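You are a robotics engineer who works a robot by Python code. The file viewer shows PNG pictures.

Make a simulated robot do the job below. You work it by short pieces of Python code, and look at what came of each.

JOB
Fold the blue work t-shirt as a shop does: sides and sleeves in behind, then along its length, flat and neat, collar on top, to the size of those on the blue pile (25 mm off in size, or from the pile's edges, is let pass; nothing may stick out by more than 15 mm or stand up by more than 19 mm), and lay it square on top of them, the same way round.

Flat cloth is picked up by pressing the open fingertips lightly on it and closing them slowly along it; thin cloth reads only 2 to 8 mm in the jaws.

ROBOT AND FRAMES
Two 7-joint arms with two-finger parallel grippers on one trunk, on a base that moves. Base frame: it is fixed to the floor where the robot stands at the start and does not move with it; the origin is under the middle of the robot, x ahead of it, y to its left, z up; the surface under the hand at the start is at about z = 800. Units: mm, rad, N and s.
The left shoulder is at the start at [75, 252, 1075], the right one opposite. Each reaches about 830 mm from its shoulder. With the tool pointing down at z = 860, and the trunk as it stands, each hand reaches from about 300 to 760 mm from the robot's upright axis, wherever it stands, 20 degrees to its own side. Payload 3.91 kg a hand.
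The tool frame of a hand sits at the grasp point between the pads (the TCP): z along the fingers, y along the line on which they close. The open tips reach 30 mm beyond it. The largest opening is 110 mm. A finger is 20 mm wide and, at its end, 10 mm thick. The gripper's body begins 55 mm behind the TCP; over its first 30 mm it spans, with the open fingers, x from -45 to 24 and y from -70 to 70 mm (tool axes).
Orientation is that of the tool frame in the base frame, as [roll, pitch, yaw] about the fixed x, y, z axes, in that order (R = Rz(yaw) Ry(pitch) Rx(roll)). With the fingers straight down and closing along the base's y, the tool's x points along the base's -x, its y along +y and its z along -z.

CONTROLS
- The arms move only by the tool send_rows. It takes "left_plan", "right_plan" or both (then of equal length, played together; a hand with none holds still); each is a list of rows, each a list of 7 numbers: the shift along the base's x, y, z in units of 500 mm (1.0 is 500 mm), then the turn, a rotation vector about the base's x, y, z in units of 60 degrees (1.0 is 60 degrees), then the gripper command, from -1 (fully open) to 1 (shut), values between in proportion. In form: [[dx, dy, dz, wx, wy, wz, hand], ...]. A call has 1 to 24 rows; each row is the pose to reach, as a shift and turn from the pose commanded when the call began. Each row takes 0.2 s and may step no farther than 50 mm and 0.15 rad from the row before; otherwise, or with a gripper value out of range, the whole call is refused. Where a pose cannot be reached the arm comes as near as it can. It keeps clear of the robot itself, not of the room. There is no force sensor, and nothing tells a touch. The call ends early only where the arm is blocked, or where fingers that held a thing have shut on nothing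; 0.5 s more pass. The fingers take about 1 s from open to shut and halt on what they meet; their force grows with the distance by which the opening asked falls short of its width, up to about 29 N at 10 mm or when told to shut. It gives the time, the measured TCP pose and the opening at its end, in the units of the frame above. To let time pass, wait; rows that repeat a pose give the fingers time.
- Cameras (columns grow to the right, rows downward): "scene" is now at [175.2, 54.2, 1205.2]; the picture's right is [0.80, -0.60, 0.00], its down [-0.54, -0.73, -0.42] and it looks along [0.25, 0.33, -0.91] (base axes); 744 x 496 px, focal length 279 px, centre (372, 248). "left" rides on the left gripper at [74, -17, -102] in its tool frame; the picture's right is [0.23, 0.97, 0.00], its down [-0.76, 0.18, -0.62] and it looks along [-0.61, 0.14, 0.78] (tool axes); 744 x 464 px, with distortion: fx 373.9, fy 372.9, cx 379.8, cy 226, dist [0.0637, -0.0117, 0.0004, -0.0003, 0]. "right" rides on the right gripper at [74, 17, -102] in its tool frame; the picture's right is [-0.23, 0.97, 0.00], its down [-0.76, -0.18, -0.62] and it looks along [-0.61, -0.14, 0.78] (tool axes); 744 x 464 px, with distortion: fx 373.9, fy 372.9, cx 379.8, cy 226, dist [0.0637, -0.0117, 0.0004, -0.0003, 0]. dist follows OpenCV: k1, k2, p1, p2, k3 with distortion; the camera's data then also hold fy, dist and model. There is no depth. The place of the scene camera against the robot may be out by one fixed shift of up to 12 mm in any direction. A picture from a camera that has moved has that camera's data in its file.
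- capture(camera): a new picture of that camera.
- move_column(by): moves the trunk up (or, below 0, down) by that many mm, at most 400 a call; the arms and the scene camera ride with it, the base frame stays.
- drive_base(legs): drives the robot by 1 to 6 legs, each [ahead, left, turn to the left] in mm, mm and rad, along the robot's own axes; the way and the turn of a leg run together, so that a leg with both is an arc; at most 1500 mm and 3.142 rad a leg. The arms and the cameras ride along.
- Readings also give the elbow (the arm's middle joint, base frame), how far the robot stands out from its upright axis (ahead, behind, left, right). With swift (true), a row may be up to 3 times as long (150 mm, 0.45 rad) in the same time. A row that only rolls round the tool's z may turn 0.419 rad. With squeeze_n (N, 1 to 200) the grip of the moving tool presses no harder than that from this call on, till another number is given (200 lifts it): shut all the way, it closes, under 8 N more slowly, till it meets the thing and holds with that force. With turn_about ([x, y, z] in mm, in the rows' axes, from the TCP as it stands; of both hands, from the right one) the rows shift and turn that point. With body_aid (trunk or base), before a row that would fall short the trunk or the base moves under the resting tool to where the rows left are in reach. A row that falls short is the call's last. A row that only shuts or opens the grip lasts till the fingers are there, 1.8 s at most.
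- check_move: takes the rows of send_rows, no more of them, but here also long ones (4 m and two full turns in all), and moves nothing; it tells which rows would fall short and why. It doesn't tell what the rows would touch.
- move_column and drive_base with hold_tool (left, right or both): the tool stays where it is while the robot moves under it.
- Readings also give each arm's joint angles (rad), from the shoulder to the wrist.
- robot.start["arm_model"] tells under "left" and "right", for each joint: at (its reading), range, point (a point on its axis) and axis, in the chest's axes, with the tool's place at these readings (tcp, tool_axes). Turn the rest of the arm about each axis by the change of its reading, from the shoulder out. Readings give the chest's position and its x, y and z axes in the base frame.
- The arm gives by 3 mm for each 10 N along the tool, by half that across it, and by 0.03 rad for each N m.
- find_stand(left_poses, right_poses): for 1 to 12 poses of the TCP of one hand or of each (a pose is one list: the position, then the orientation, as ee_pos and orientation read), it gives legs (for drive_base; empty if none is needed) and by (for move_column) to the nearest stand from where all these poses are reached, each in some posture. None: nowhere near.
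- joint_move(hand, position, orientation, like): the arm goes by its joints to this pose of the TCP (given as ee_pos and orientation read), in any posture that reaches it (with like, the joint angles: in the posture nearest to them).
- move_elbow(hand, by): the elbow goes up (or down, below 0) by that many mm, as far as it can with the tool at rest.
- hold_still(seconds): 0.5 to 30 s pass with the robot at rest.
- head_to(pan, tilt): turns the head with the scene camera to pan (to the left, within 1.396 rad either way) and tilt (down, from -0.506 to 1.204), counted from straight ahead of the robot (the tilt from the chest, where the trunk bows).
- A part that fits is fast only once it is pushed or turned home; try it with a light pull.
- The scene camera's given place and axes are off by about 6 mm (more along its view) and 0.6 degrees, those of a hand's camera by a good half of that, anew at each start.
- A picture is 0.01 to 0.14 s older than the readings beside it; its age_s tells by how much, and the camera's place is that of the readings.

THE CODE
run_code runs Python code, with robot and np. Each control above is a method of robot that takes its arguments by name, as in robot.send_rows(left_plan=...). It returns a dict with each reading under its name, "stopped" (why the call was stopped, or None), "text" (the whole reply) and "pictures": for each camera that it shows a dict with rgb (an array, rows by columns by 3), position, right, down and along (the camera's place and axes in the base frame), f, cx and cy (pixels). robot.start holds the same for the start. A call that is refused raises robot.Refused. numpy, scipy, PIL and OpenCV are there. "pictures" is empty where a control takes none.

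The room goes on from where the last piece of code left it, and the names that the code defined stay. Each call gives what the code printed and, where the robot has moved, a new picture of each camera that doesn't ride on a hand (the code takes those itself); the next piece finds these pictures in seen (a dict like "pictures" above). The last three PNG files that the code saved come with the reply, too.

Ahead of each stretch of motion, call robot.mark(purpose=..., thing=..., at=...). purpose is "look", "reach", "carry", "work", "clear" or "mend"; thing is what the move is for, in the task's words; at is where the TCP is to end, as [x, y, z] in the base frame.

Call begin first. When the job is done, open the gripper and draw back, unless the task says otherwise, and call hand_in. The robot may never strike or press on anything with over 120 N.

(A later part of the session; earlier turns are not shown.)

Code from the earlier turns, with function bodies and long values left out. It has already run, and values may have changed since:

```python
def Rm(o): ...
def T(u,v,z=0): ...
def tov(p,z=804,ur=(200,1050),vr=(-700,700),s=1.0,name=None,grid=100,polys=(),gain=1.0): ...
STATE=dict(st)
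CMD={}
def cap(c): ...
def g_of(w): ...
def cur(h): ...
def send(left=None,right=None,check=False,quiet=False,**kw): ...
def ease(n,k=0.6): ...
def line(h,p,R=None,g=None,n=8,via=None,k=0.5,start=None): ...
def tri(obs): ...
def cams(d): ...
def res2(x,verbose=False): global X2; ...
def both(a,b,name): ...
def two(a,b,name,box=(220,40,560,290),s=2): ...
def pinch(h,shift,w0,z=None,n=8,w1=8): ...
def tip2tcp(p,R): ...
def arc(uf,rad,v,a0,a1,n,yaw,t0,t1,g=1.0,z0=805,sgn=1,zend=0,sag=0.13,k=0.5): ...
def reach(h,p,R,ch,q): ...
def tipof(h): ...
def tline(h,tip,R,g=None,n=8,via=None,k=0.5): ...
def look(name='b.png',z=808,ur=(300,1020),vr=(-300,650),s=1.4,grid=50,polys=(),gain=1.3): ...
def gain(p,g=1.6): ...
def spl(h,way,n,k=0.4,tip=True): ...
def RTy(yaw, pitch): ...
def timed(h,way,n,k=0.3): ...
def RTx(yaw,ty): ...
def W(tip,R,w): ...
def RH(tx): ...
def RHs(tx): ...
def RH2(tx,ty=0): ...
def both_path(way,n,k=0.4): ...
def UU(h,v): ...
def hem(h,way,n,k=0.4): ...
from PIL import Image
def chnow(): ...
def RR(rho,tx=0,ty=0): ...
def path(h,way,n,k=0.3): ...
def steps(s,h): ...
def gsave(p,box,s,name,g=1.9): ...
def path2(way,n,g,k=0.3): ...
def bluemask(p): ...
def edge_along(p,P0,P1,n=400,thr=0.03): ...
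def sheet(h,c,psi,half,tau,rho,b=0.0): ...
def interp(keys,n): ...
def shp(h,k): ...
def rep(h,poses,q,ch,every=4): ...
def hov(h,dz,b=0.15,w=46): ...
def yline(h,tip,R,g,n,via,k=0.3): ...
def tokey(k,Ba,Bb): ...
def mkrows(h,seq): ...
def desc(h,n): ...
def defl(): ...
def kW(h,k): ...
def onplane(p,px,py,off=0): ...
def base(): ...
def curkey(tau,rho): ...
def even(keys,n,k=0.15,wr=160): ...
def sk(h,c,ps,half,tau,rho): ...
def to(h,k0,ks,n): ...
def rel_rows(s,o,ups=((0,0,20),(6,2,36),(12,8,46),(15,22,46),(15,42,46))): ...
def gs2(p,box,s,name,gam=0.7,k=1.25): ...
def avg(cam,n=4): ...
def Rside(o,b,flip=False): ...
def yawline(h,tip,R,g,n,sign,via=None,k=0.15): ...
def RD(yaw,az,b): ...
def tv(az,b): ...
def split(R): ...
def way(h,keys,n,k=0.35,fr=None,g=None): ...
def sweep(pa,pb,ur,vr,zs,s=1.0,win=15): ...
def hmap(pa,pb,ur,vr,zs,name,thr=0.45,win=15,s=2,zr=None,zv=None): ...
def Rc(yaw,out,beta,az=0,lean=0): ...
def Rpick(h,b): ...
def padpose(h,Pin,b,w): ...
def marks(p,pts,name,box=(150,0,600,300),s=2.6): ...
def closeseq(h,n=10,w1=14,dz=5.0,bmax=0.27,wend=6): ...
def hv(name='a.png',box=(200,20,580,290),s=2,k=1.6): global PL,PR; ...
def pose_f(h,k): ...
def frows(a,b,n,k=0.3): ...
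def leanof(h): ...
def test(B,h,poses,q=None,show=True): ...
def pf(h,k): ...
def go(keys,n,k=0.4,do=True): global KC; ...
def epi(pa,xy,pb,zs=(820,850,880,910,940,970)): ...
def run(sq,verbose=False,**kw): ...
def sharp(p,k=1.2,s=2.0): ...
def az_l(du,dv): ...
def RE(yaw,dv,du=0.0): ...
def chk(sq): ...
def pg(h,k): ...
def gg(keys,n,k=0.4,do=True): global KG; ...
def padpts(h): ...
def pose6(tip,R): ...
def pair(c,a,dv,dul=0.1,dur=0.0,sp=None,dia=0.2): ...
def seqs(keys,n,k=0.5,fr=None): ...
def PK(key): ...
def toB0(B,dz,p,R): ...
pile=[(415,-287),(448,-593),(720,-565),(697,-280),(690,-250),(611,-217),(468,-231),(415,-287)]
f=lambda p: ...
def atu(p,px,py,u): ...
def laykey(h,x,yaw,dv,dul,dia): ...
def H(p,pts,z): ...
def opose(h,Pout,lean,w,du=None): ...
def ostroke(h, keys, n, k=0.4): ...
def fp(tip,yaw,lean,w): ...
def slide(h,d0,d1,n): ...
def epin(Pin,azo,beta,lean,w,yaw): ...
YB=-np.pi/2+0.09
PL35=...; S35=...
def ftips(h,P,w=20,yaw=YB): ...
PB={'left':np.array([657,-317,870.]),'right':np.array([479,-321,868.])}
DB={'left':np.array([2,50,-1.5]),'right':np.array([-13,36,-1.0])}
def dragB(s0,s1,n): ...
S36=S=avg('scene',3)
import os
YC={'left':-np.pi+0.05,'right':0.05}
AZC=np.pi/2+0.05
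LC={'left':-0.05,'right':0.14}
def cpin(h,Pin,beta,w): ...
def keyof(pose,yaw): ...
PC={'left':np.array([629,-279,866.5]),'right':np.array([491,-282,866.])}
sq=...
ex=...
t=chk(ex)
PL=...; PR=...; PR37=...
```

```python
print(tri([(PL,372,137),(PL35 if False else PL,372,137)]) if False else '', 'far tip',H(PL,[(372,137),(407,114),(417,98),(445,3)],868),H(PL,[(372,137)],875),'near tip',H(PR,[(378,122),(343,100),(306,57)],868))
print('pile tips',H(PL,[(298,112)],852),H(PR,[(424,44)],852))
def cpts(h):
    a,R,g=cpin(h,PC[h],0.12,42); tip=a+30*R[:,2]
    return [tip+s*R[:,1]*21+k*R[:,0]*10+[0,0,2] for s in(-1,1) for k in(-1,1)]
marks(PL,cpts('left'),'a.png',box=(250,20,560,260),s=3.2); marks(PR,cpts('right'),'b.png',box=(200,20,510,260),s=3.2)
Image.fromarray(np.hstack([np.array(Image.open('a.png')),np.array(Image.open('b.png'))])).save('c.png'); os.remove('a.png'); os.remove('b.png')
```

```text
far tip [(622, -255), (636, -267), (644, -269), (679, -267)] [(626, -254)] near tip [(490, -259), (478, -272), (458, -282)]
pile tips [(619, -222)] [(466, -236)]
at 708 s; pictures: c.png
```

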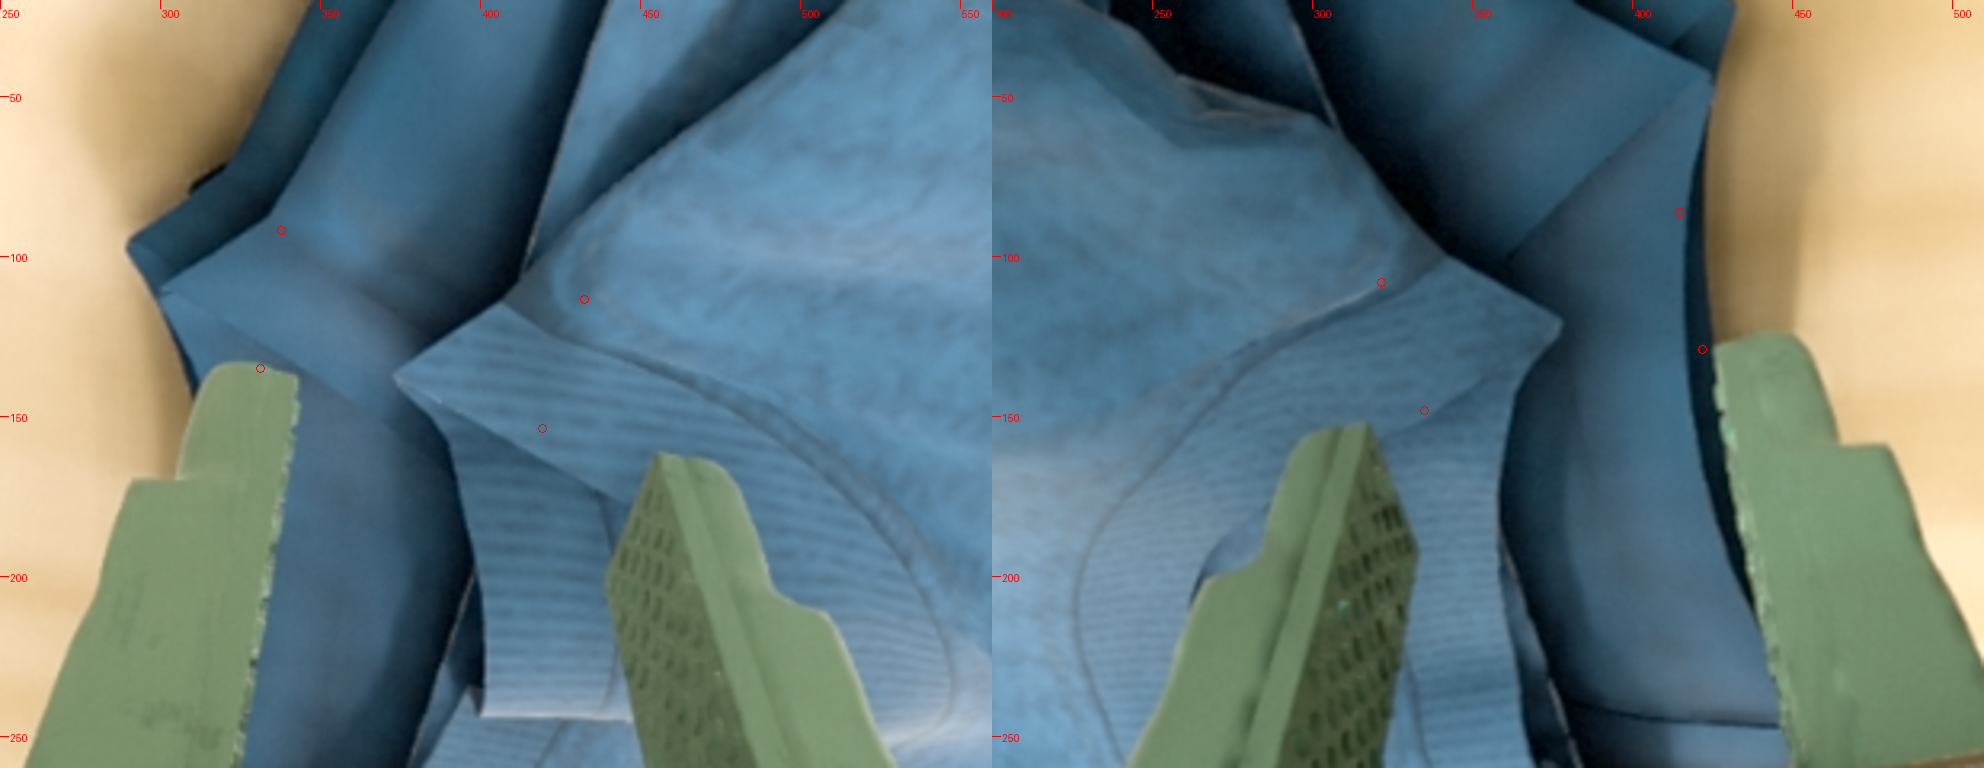

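```python
r=robot.hold_still(seconds=0.5) if False else None
for h in('left','right'): CMD[h]=[np.array(STATE[h+'_ee_pos']),Rm(STATE[h+'_orientation']),CMD[h][2]]
PC={'left':np.array([626,-281,867.]),'right':np.array([490,-285,867.])}
run({h:line(h,*cpin(h,PC[h],0.08,42),n=4,k=0.7) for h in PC},quiet=True); defl()
PL=avg('left',2); PR=avg('right',2); two(dict(PL,rgb=f(PL)),dict(PR,rgb=f(PR)),'b.png',(220,40,540,280),3)
```

```text
left defl [-0.1 -0.3  2.7] pads [array([ 623.7, -239.5,  866.3]), array([ 626. , -281.6,  869.8])]
right defl [ 0.5  0.3 -0.7] pads [array([ 490.4, -284.2,  866.3]), array([ 488.3, -243.8,  862.9])]
at 709 s; pictures: scene, b.png
```

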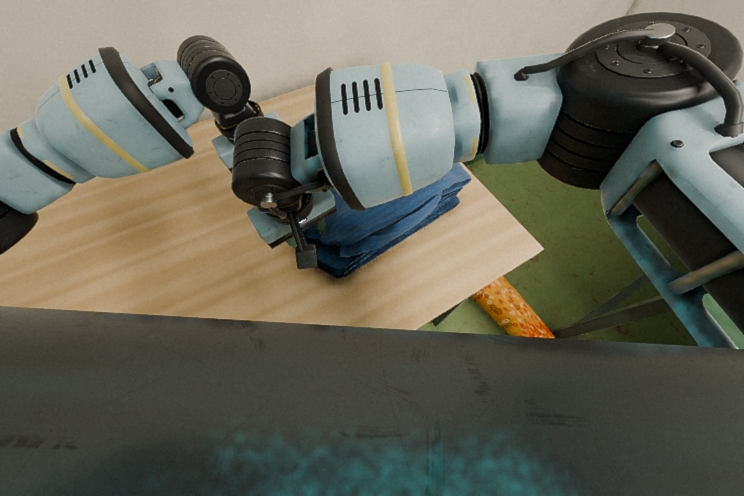

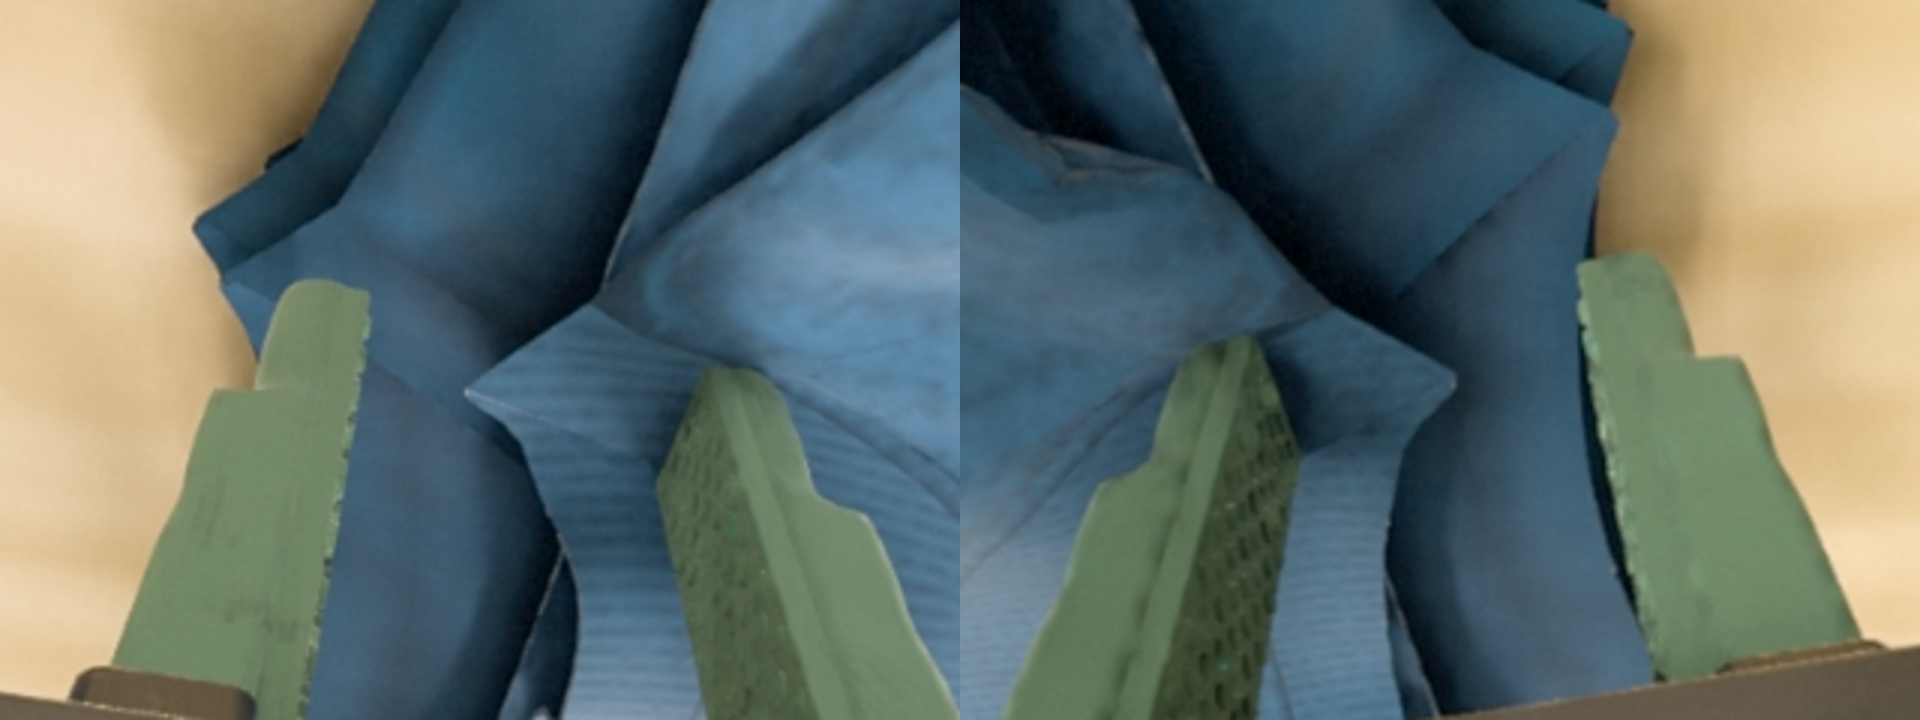

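```python
PC['left'][2]=868.0; PC['right'][2]=865.0
sq={}
for h in PC:
    s=[cpin(h,PC[h],min(0.22,np.arcsin(3.6/w)),w) for w in (38,33,28,23,18,13)]
    a,R,g=cpin(h,PC[h],0.25,7); sq[h]=s+[(a,R,1.0),(a,R,1.0)]
run(sq,quiet=True); defl(); print(STATE['left_grip_width'],STATE['right_grip_width'])
PL=avg('left',2); PR=avg('right',2); two(dict(PL,rgb=f(PL)),dict(PR,rgb=f(PR)),'b.png',(220,40,540,280),3)
```

```text
left defl [-0.5 -0.   1.3] pads [array([ 625.3, -276.7,  868.2]), array([ 625.4, -278.4,  868.7])]
right defl [ 0.8 -0.2 -0.4] pads [array([ 490.5, -281.8,  863.7]), array([ 490.5, -281.8,  863.7])]
1.8 0.0
at 711 s; pictures: scene, b.png
```

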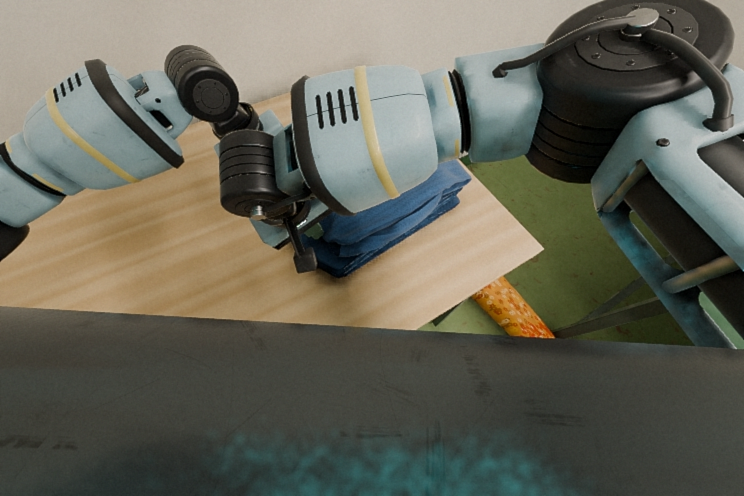

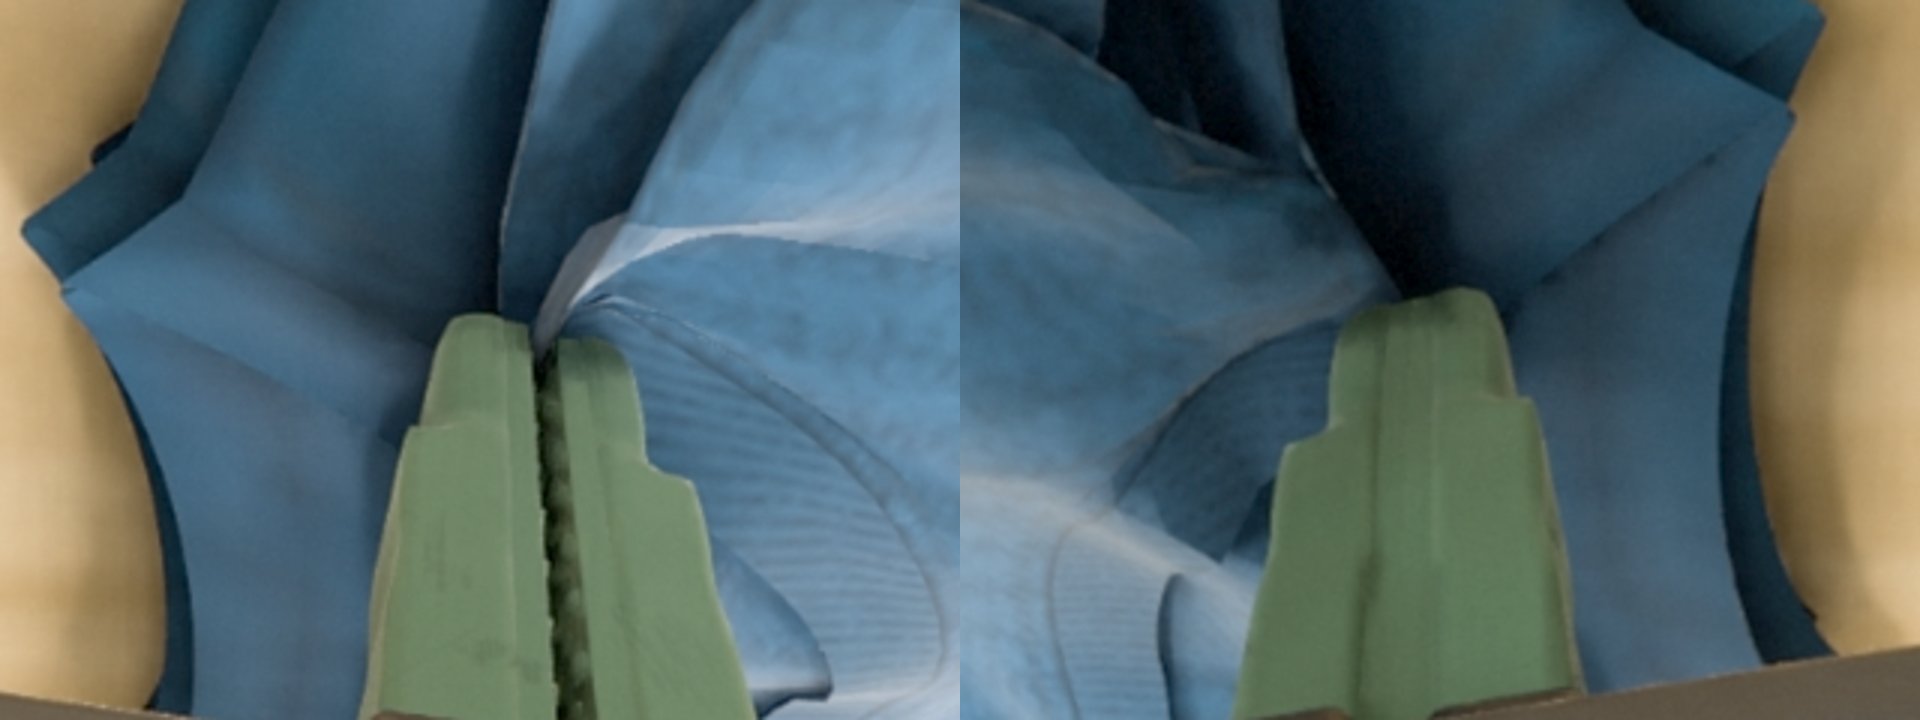

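```python
robot.mark(purpose='mend',thing='near collar tip of the blue t-shirt, missed by the pinch',at=[float(x) for x in T(490,-275,895)])
p0,R0_,g0=cur('right')
a,R,g=cpin('right',np.array([490,-296,892.]),0.12,44)
run({'right':line('right',a,R,g,n=5,via=p0+[0,0,22],k=0.5)},quiet=True); defl()
PR38=PR=avg('right',3); gs2(PR,(150,0,520,290),3.4,'a.png')
```

```text
left defl [-0.5 -0.1  1.2] pads [array([ 625.3, -276.8,  868.1]), array([ 625.4, -278.5,  868.6])]
right defl [1.1 0.2 0.1] pads [array([ 490.9, -295.7,  892.1]), array([ 488.7, -252.3,  886.9])]
at 712 s; pictures: scene, a.png
```

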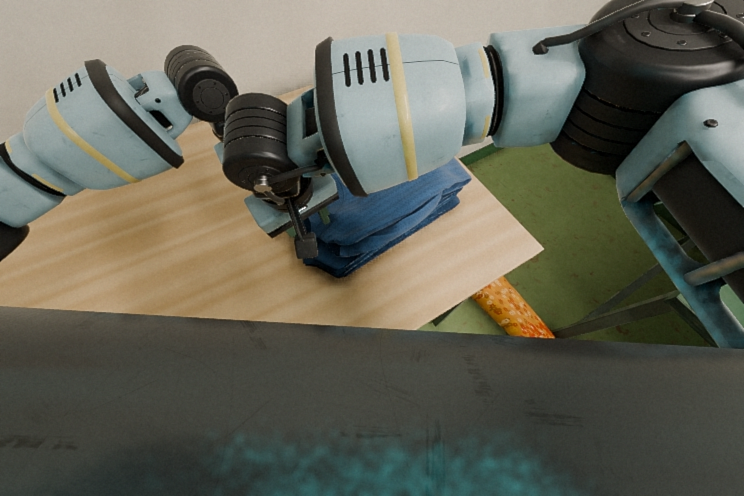

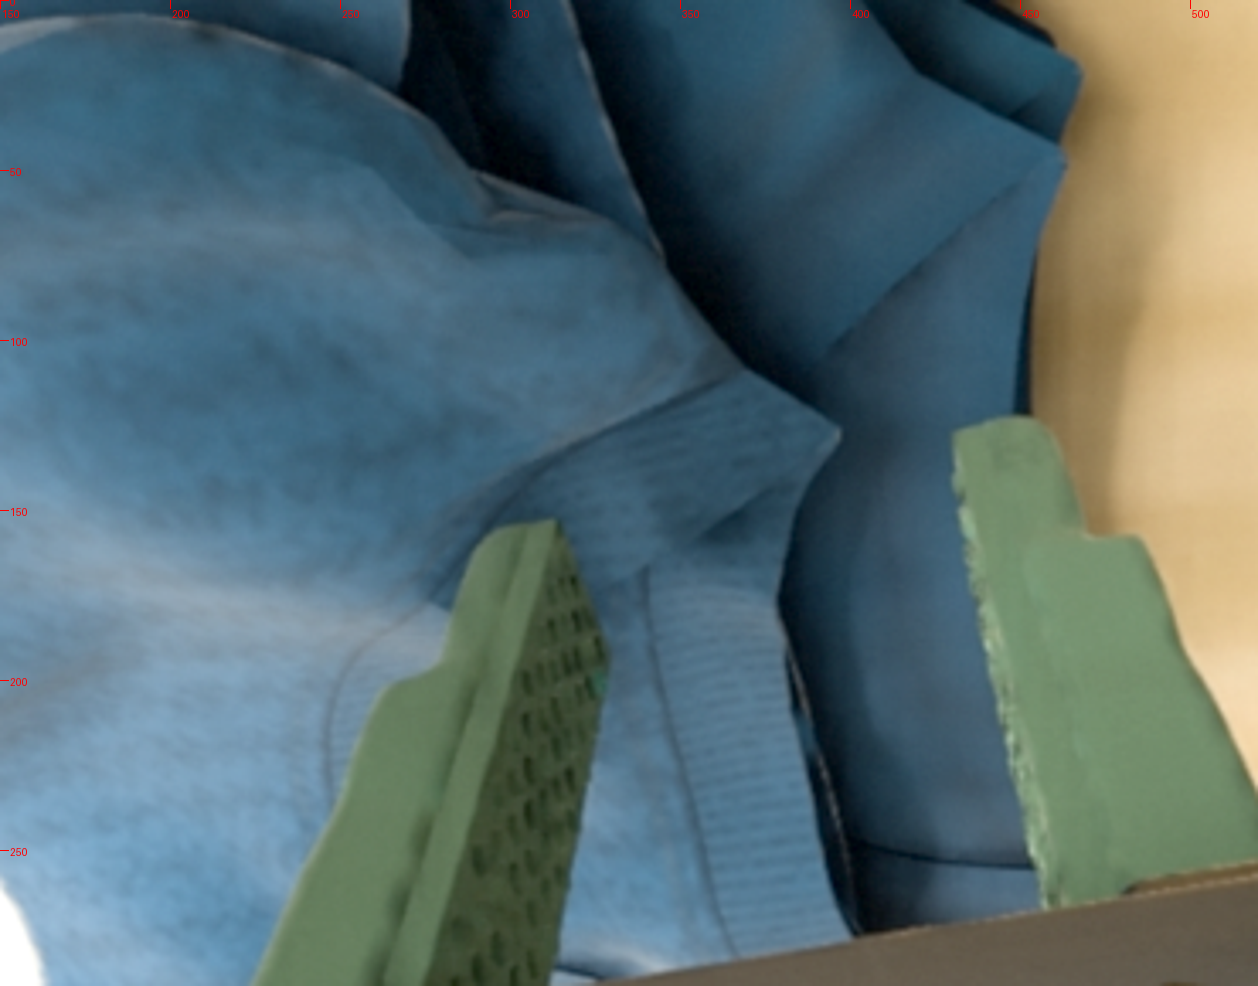

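```python
print('tip',H(PR,[(397,127)],860),H(PR,[(397,127)],866),'pile tip',tri([(PR38,463,46),(PR37,424,44),(S35,303,258)]), tri([(PR38,397,127),(S35,310,234)]) if False else '')
PC['right']=np.array([489,-289,861.])
run({'right':line('right',*cpin('right',PC['right'],0.11,42),n=4,k=0.7)},quiet=True); defl()
PR=avg('right',2); gs2(PR,(220,40,540,280),3.4,'a.png')
```

```text
tip [(494, -266)] [(490, -266)] pile tip (array([ 477.3, -236. ,  825.3]), [array([-1.1, -1.8]), array([ 2.5, -0.2]), array([ 0.2, -0.5])]) 
left defl [-0.6  0.  -0.2] pads [array([ 625.1, -276.6,  866.7]), array([ 625.2, -278.3,  867.2])]
right defl [ 0.2 -0.1  1.2] pads [array([ 489.3, -290. ,  862.3]), array([ 487.1, -246.5,  857.5])]
at 714 s; pictures: scene, a.png
```

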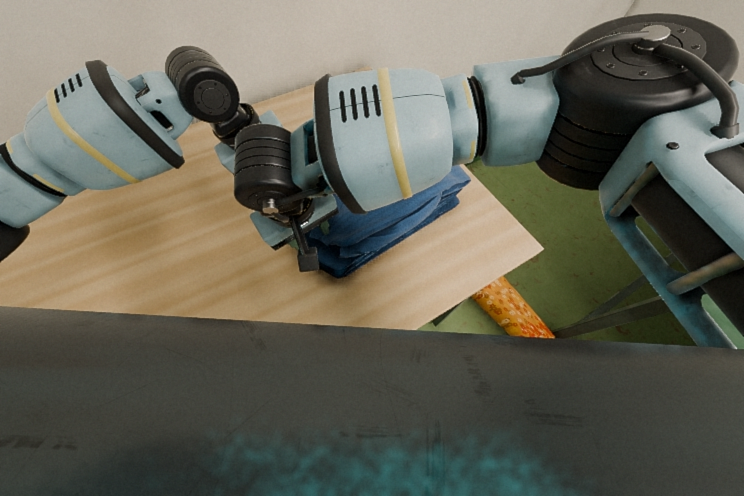

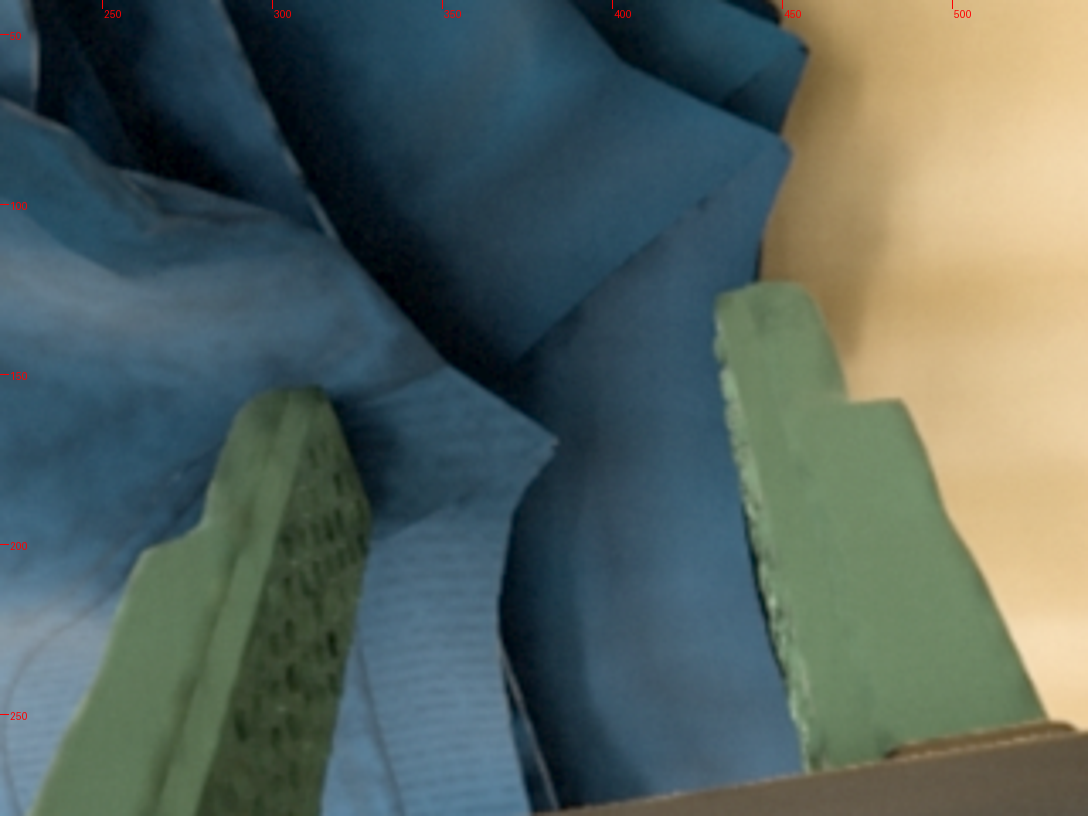

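```python
h='right'; PC[h]=np.array([489,-290,860.6])
s=[cpin(h,PC[h],min(0.26,np.arcsin(4.6/w)),w) for w in (37,31,26,21,17,13)]
a,R,g=cpin(h,PC[h],0.27,7)
run({h:s+[(a,R,1.0),(a,R,1.0)]},quiet=True); defl(); print(STATE['left_grip_width'],STATE['right_grip_width'])
PL=avg('left',2); PR=avg('right',2); two(dict(PL,rgb=f(PL)),dict(PR,rgb=f(PR)),'b.png',(220,40,540,280),3)
```

```text
left defl [-0.7  0.2  0.6] pads [array([ 625.1, -276.4,  867.5]), array([ 625.2, -278.2,  868. ])]
right defl [0.2 2.  1.6] pads [array([ 489.1, -287.7,  862.1]), array([ 488.8, -281.6,  860.4])]
1.8 6.3
at 716 s; pictures: scene, b.png
```

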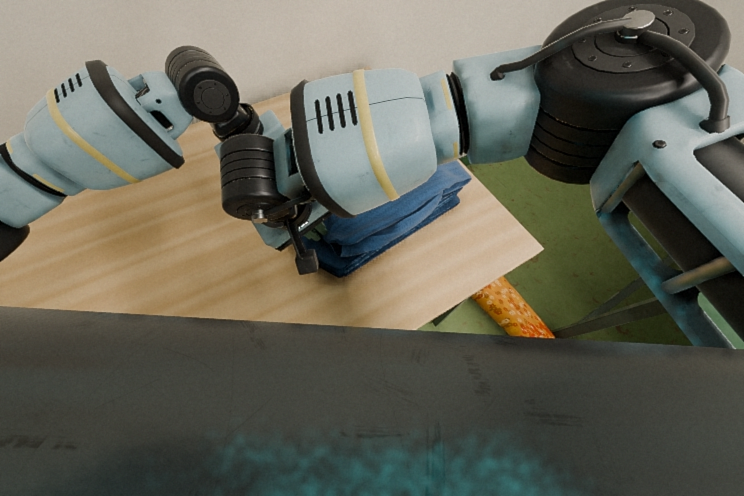

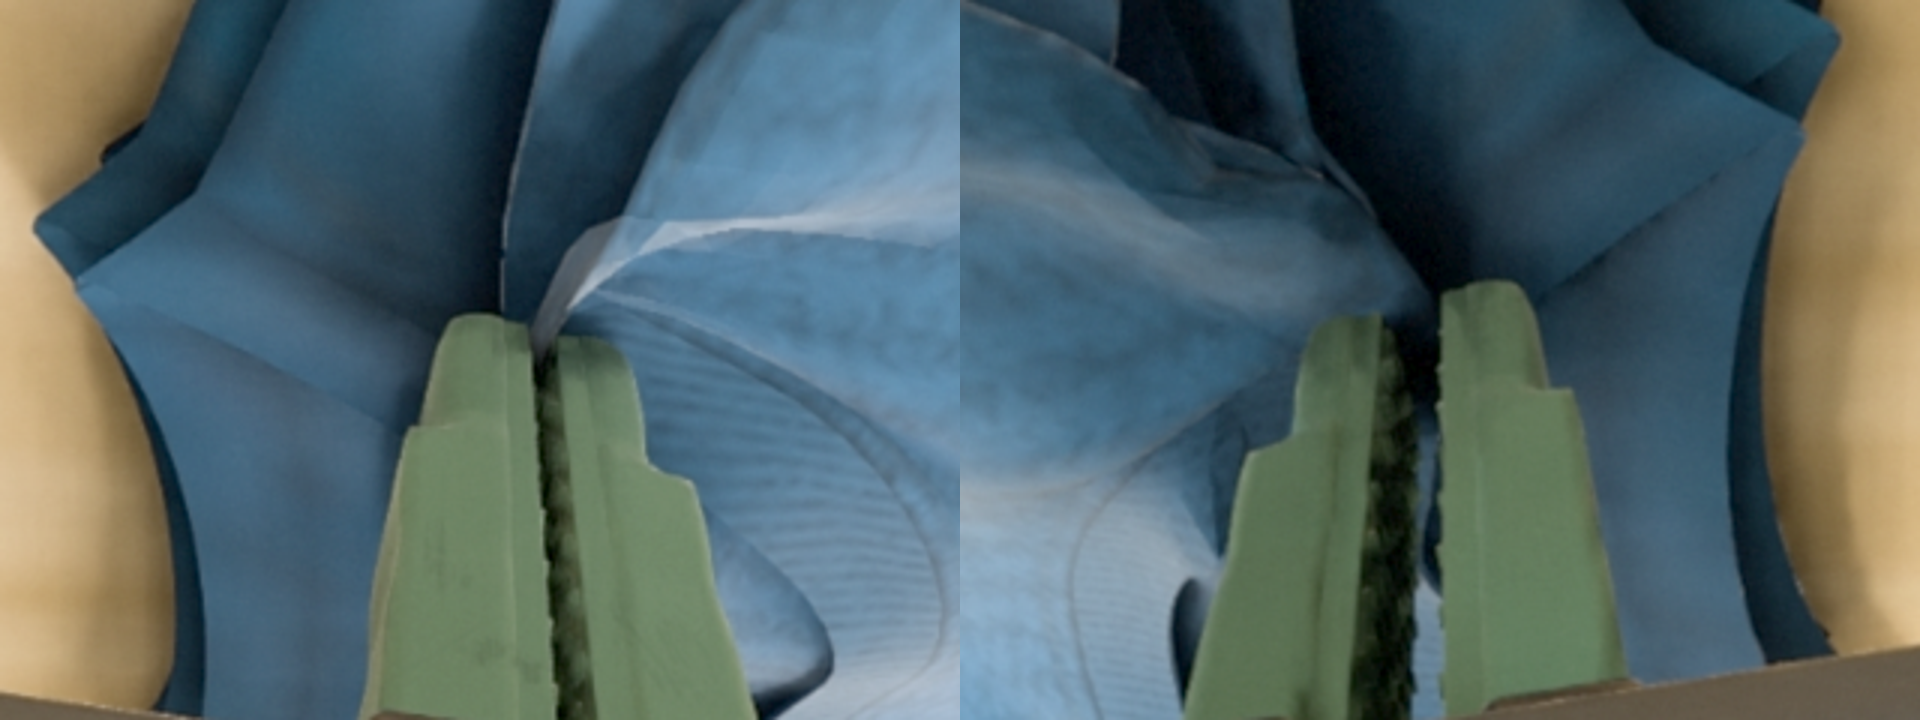

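```python
robot.mark(purpose='work',thing='draw the collar of the blue t-shirt forward to the end of the pile',at=[float(x) for x in T(478,-245,895)])
TC={h:tipof(h) for h in PC}; RC={h:cur(h)[1] for h in PC}
D1={'left':np.array([-1,12,16.]),'right':np.array([-5,10,20.])}
run({h:tline(h,TC[h]+D1[h],RC[h],1.0,n=5,via=TC[h]+[0,0,D1[h][2]],k=0.5) for h in PC},quiet=True); defl(); print(STATE['left_grip_width'],STATE['right_grip_width'])
S39=S=avg('scene',3); gs2(S,(240,130,480,290),5,'a.png')
PL=avg('left',2); PR=avg('right',2); two(dict(PL,rgb=f(PL)),dict(PR,rgb=f(PR)),'b.png',(150,0,600,300),2)
```

```text
left defl [-0.4 -0.3  0.5] pads [array([ 624.4, -264.9,  883.4]), array([ 624.5, -266.6,  883.9])]
right defl [ 0.3  0.2 -0.2] pads [array([ 484.1, -277.3,  879.7]), array([ 484. , -275.6,  879.2])]
1.8 1.8
at 718 s; pictures: scene, a.png, b.png
```

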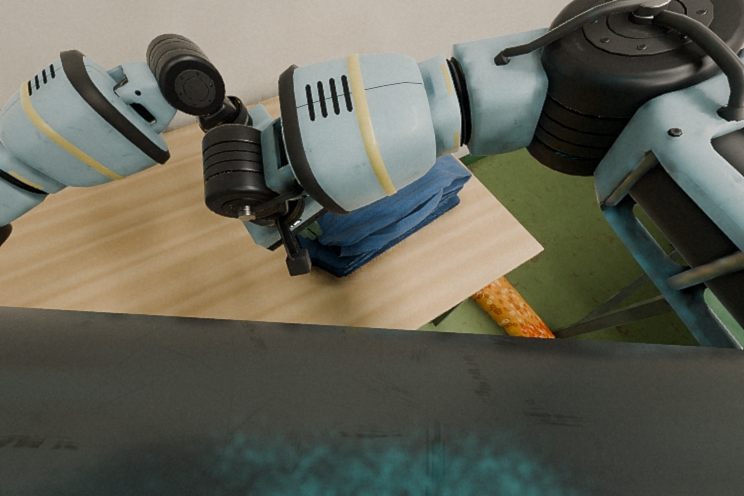

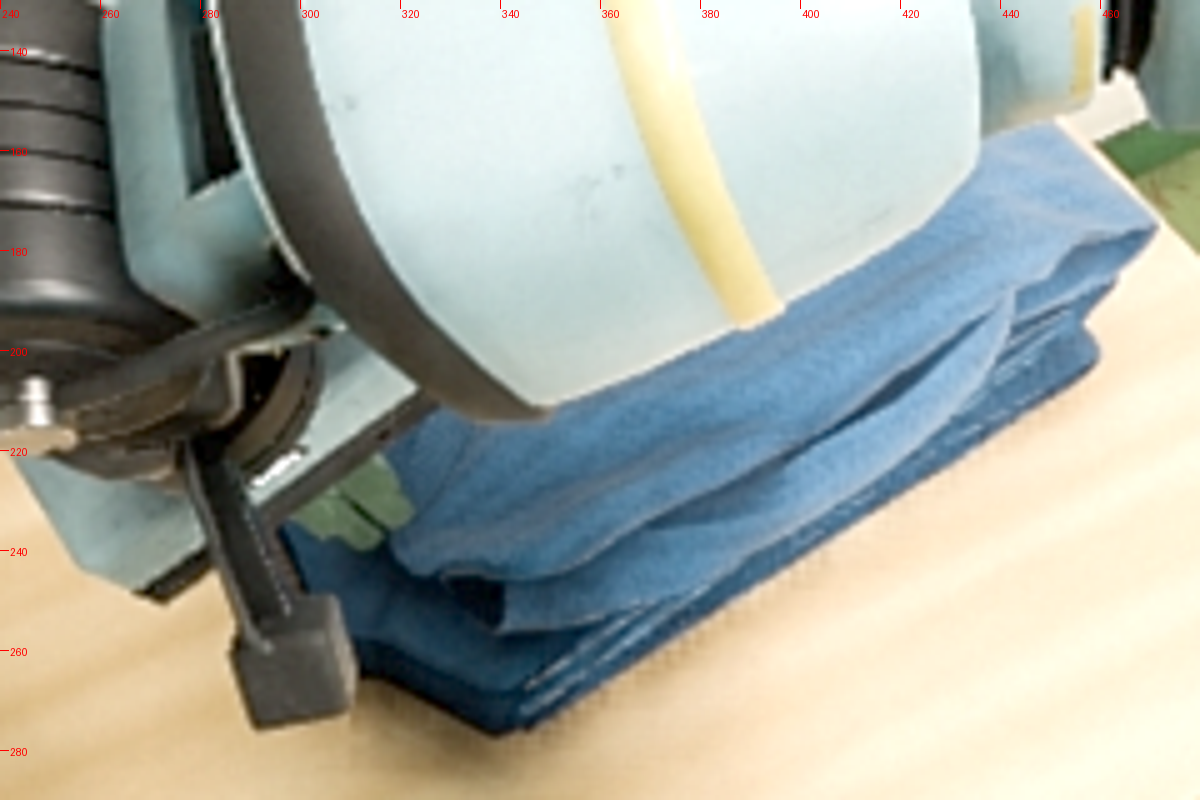

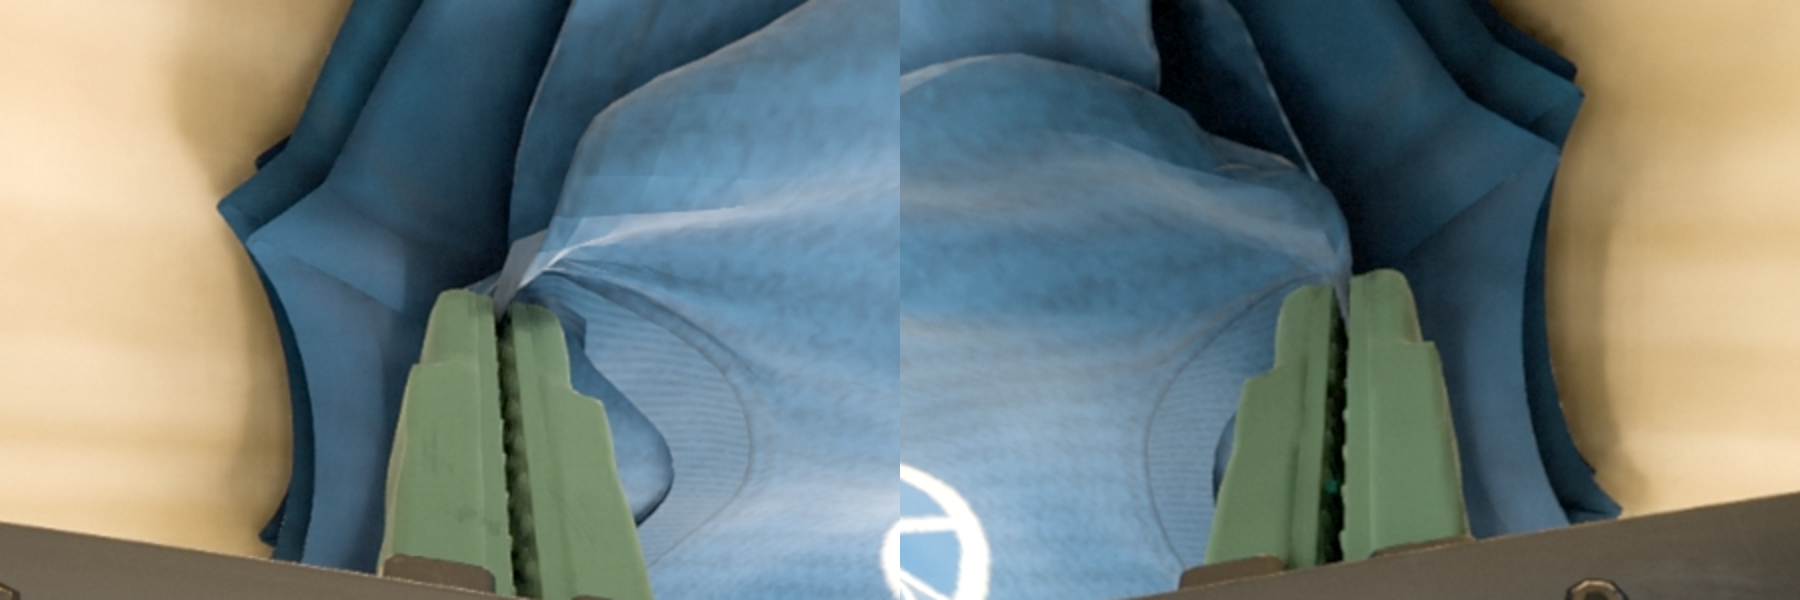

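```python
D2={'left':np.array([-2,37,6.]),'right':np.array([-14,33,9.])}
run({h:tline(h,TC[h]+D2[h],RC[h],1.0,n=6,via=TC[h]+[D2[h][0],D2[h][1]-4,D1[h][2]],k=0.5) for h in PC},quiet=True); defl(); print(STATE['left_grip_width'],STATE['right_grip_width'])
S40=S=avg('scene',3); gs2(S,(240,130,480,290),5,'a.png')
PL=avg('left',2); PR=avg('right',2)
Image.fromarray(np.hstack([f(PL),f(PR)])).save('b.png')
```

```text
left defl [0.2 0.1 0.2] pads [array([ 624. , -239.5,  873.1]), array([ 624.1, -241.3,  873.6])]
right defl [0.9 0.3 1.4] pads [array([ 475.7, -254.7,  870.4]), array([ 475.6, -252.4,  869.8])]
1.8 2.4
at 721 s; pictures: scene, a.png, b.png
```

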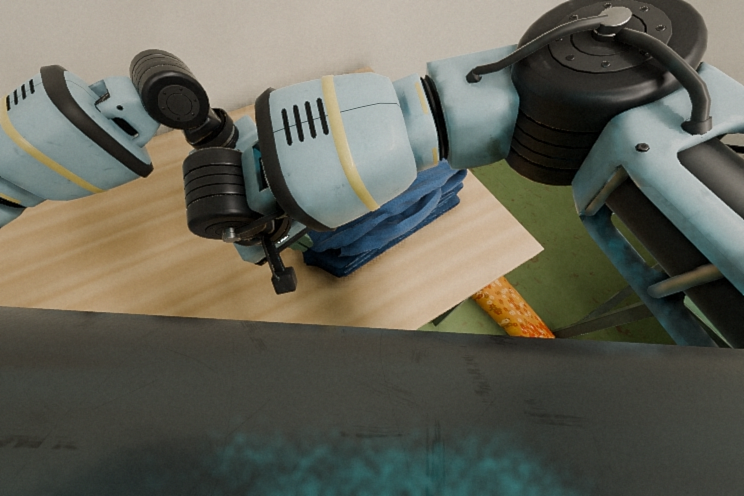

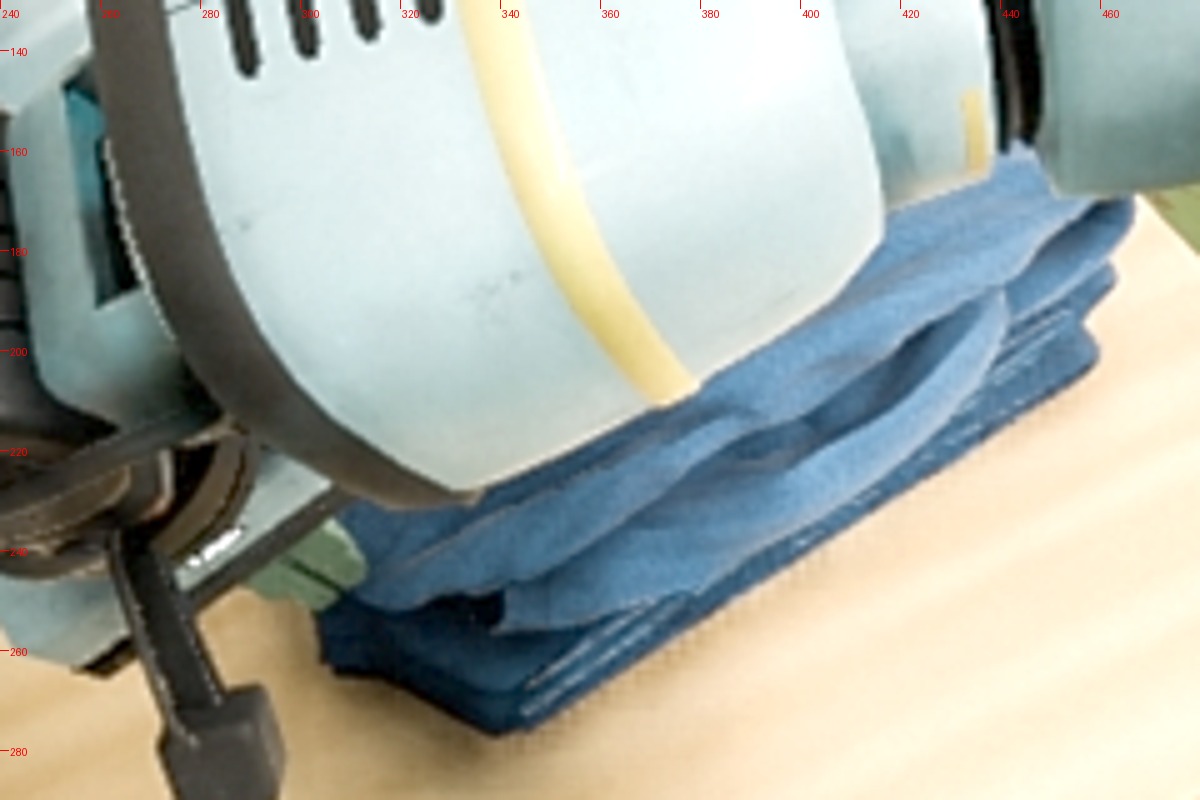

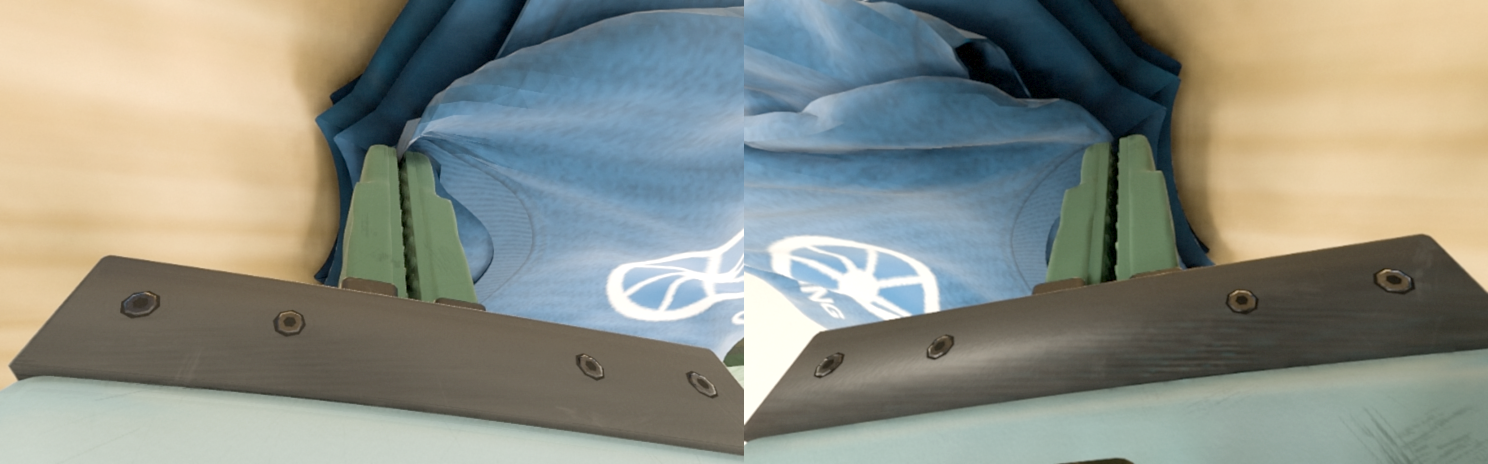

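```python
robot.mark(purpose='clear',thing='collar tips of the blue t-shirt',at=[float(x) for x in T(468,-410,1085)])
sq={}
for h,z in(('left',867.5),('right',863.5)):
    t=tipof(h); P0=np.array([t[0],t[1]-2,z+2])
    sq[h]=[cpin(h,P0,0.18,14),cpin(h,P0+[0,1,-1],0.08,30),cpin(h,P0+[0,10,-2],0.04,40),cpin(h,P0+[-1,22,-2],0.03,44),cpin(h,P0+[-2,34,-1],0.03,46),cpin(h,P0+[-2,40,14],0.03,48)]
run(sq,quiet=True)
sq={'left':way('left',[([650,-225,960],-np.pi+0.05,-1.2,0.08),([690,-385,1055],-np.pi+0.1,-1.3,0.2)],12,k=0.55,g=g_of(70)),
    'right':way('right',[([462,-245,960],0.1,-0.5,0.08),([440,-410,1055],0.15,-1.5,0.02)],12,k=0.55,g=g_of(70))}
print({h:steps(sq[h],h) for h in sq})
robot.mark(purpose='look',thing='the blue t-shirt on the pile, to measure it',at=[float(x) for x in T(440,-410,1085)])
run(sq)
S41=S=avg('scene',6); PL41=PL=avg('left',4); PR41=PR=avg('right',4)
gs2(S,(240,85,480,290),5.5,'a.png'); gs2(PL,(60,0,744,330),2,'b.png'); gs2(PR,(0,0,684,330),2,'c.png')
```

```text
{'left': array([37.008,  0.026]), 'right': array([37.892,  0.019])}
t 726.0 stopped None base [  78.4 -136.3] -0.582 chest [133.8, -136.3, 1181.4]
  left [ 688.6 -379.  1085. ] rot [ 0.061 -0.291 -3.033] w 68.6 q [1.906, 0.311, -1.093, 1.105, 1.295, -1.751, -1.738] elb [ 576.  -72. 1166.]
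  right [ 440.7 -409.4 1084.9] rot [-0.018 -0.001  0.147] w 70.0 q [2.192, 0.305, -1.534, 1.707, -1.361, 1.653, -2.459] elb [ 212. -613. 1246.]
at 726 s; pictures: scene, a.png, b.png, c.png
```

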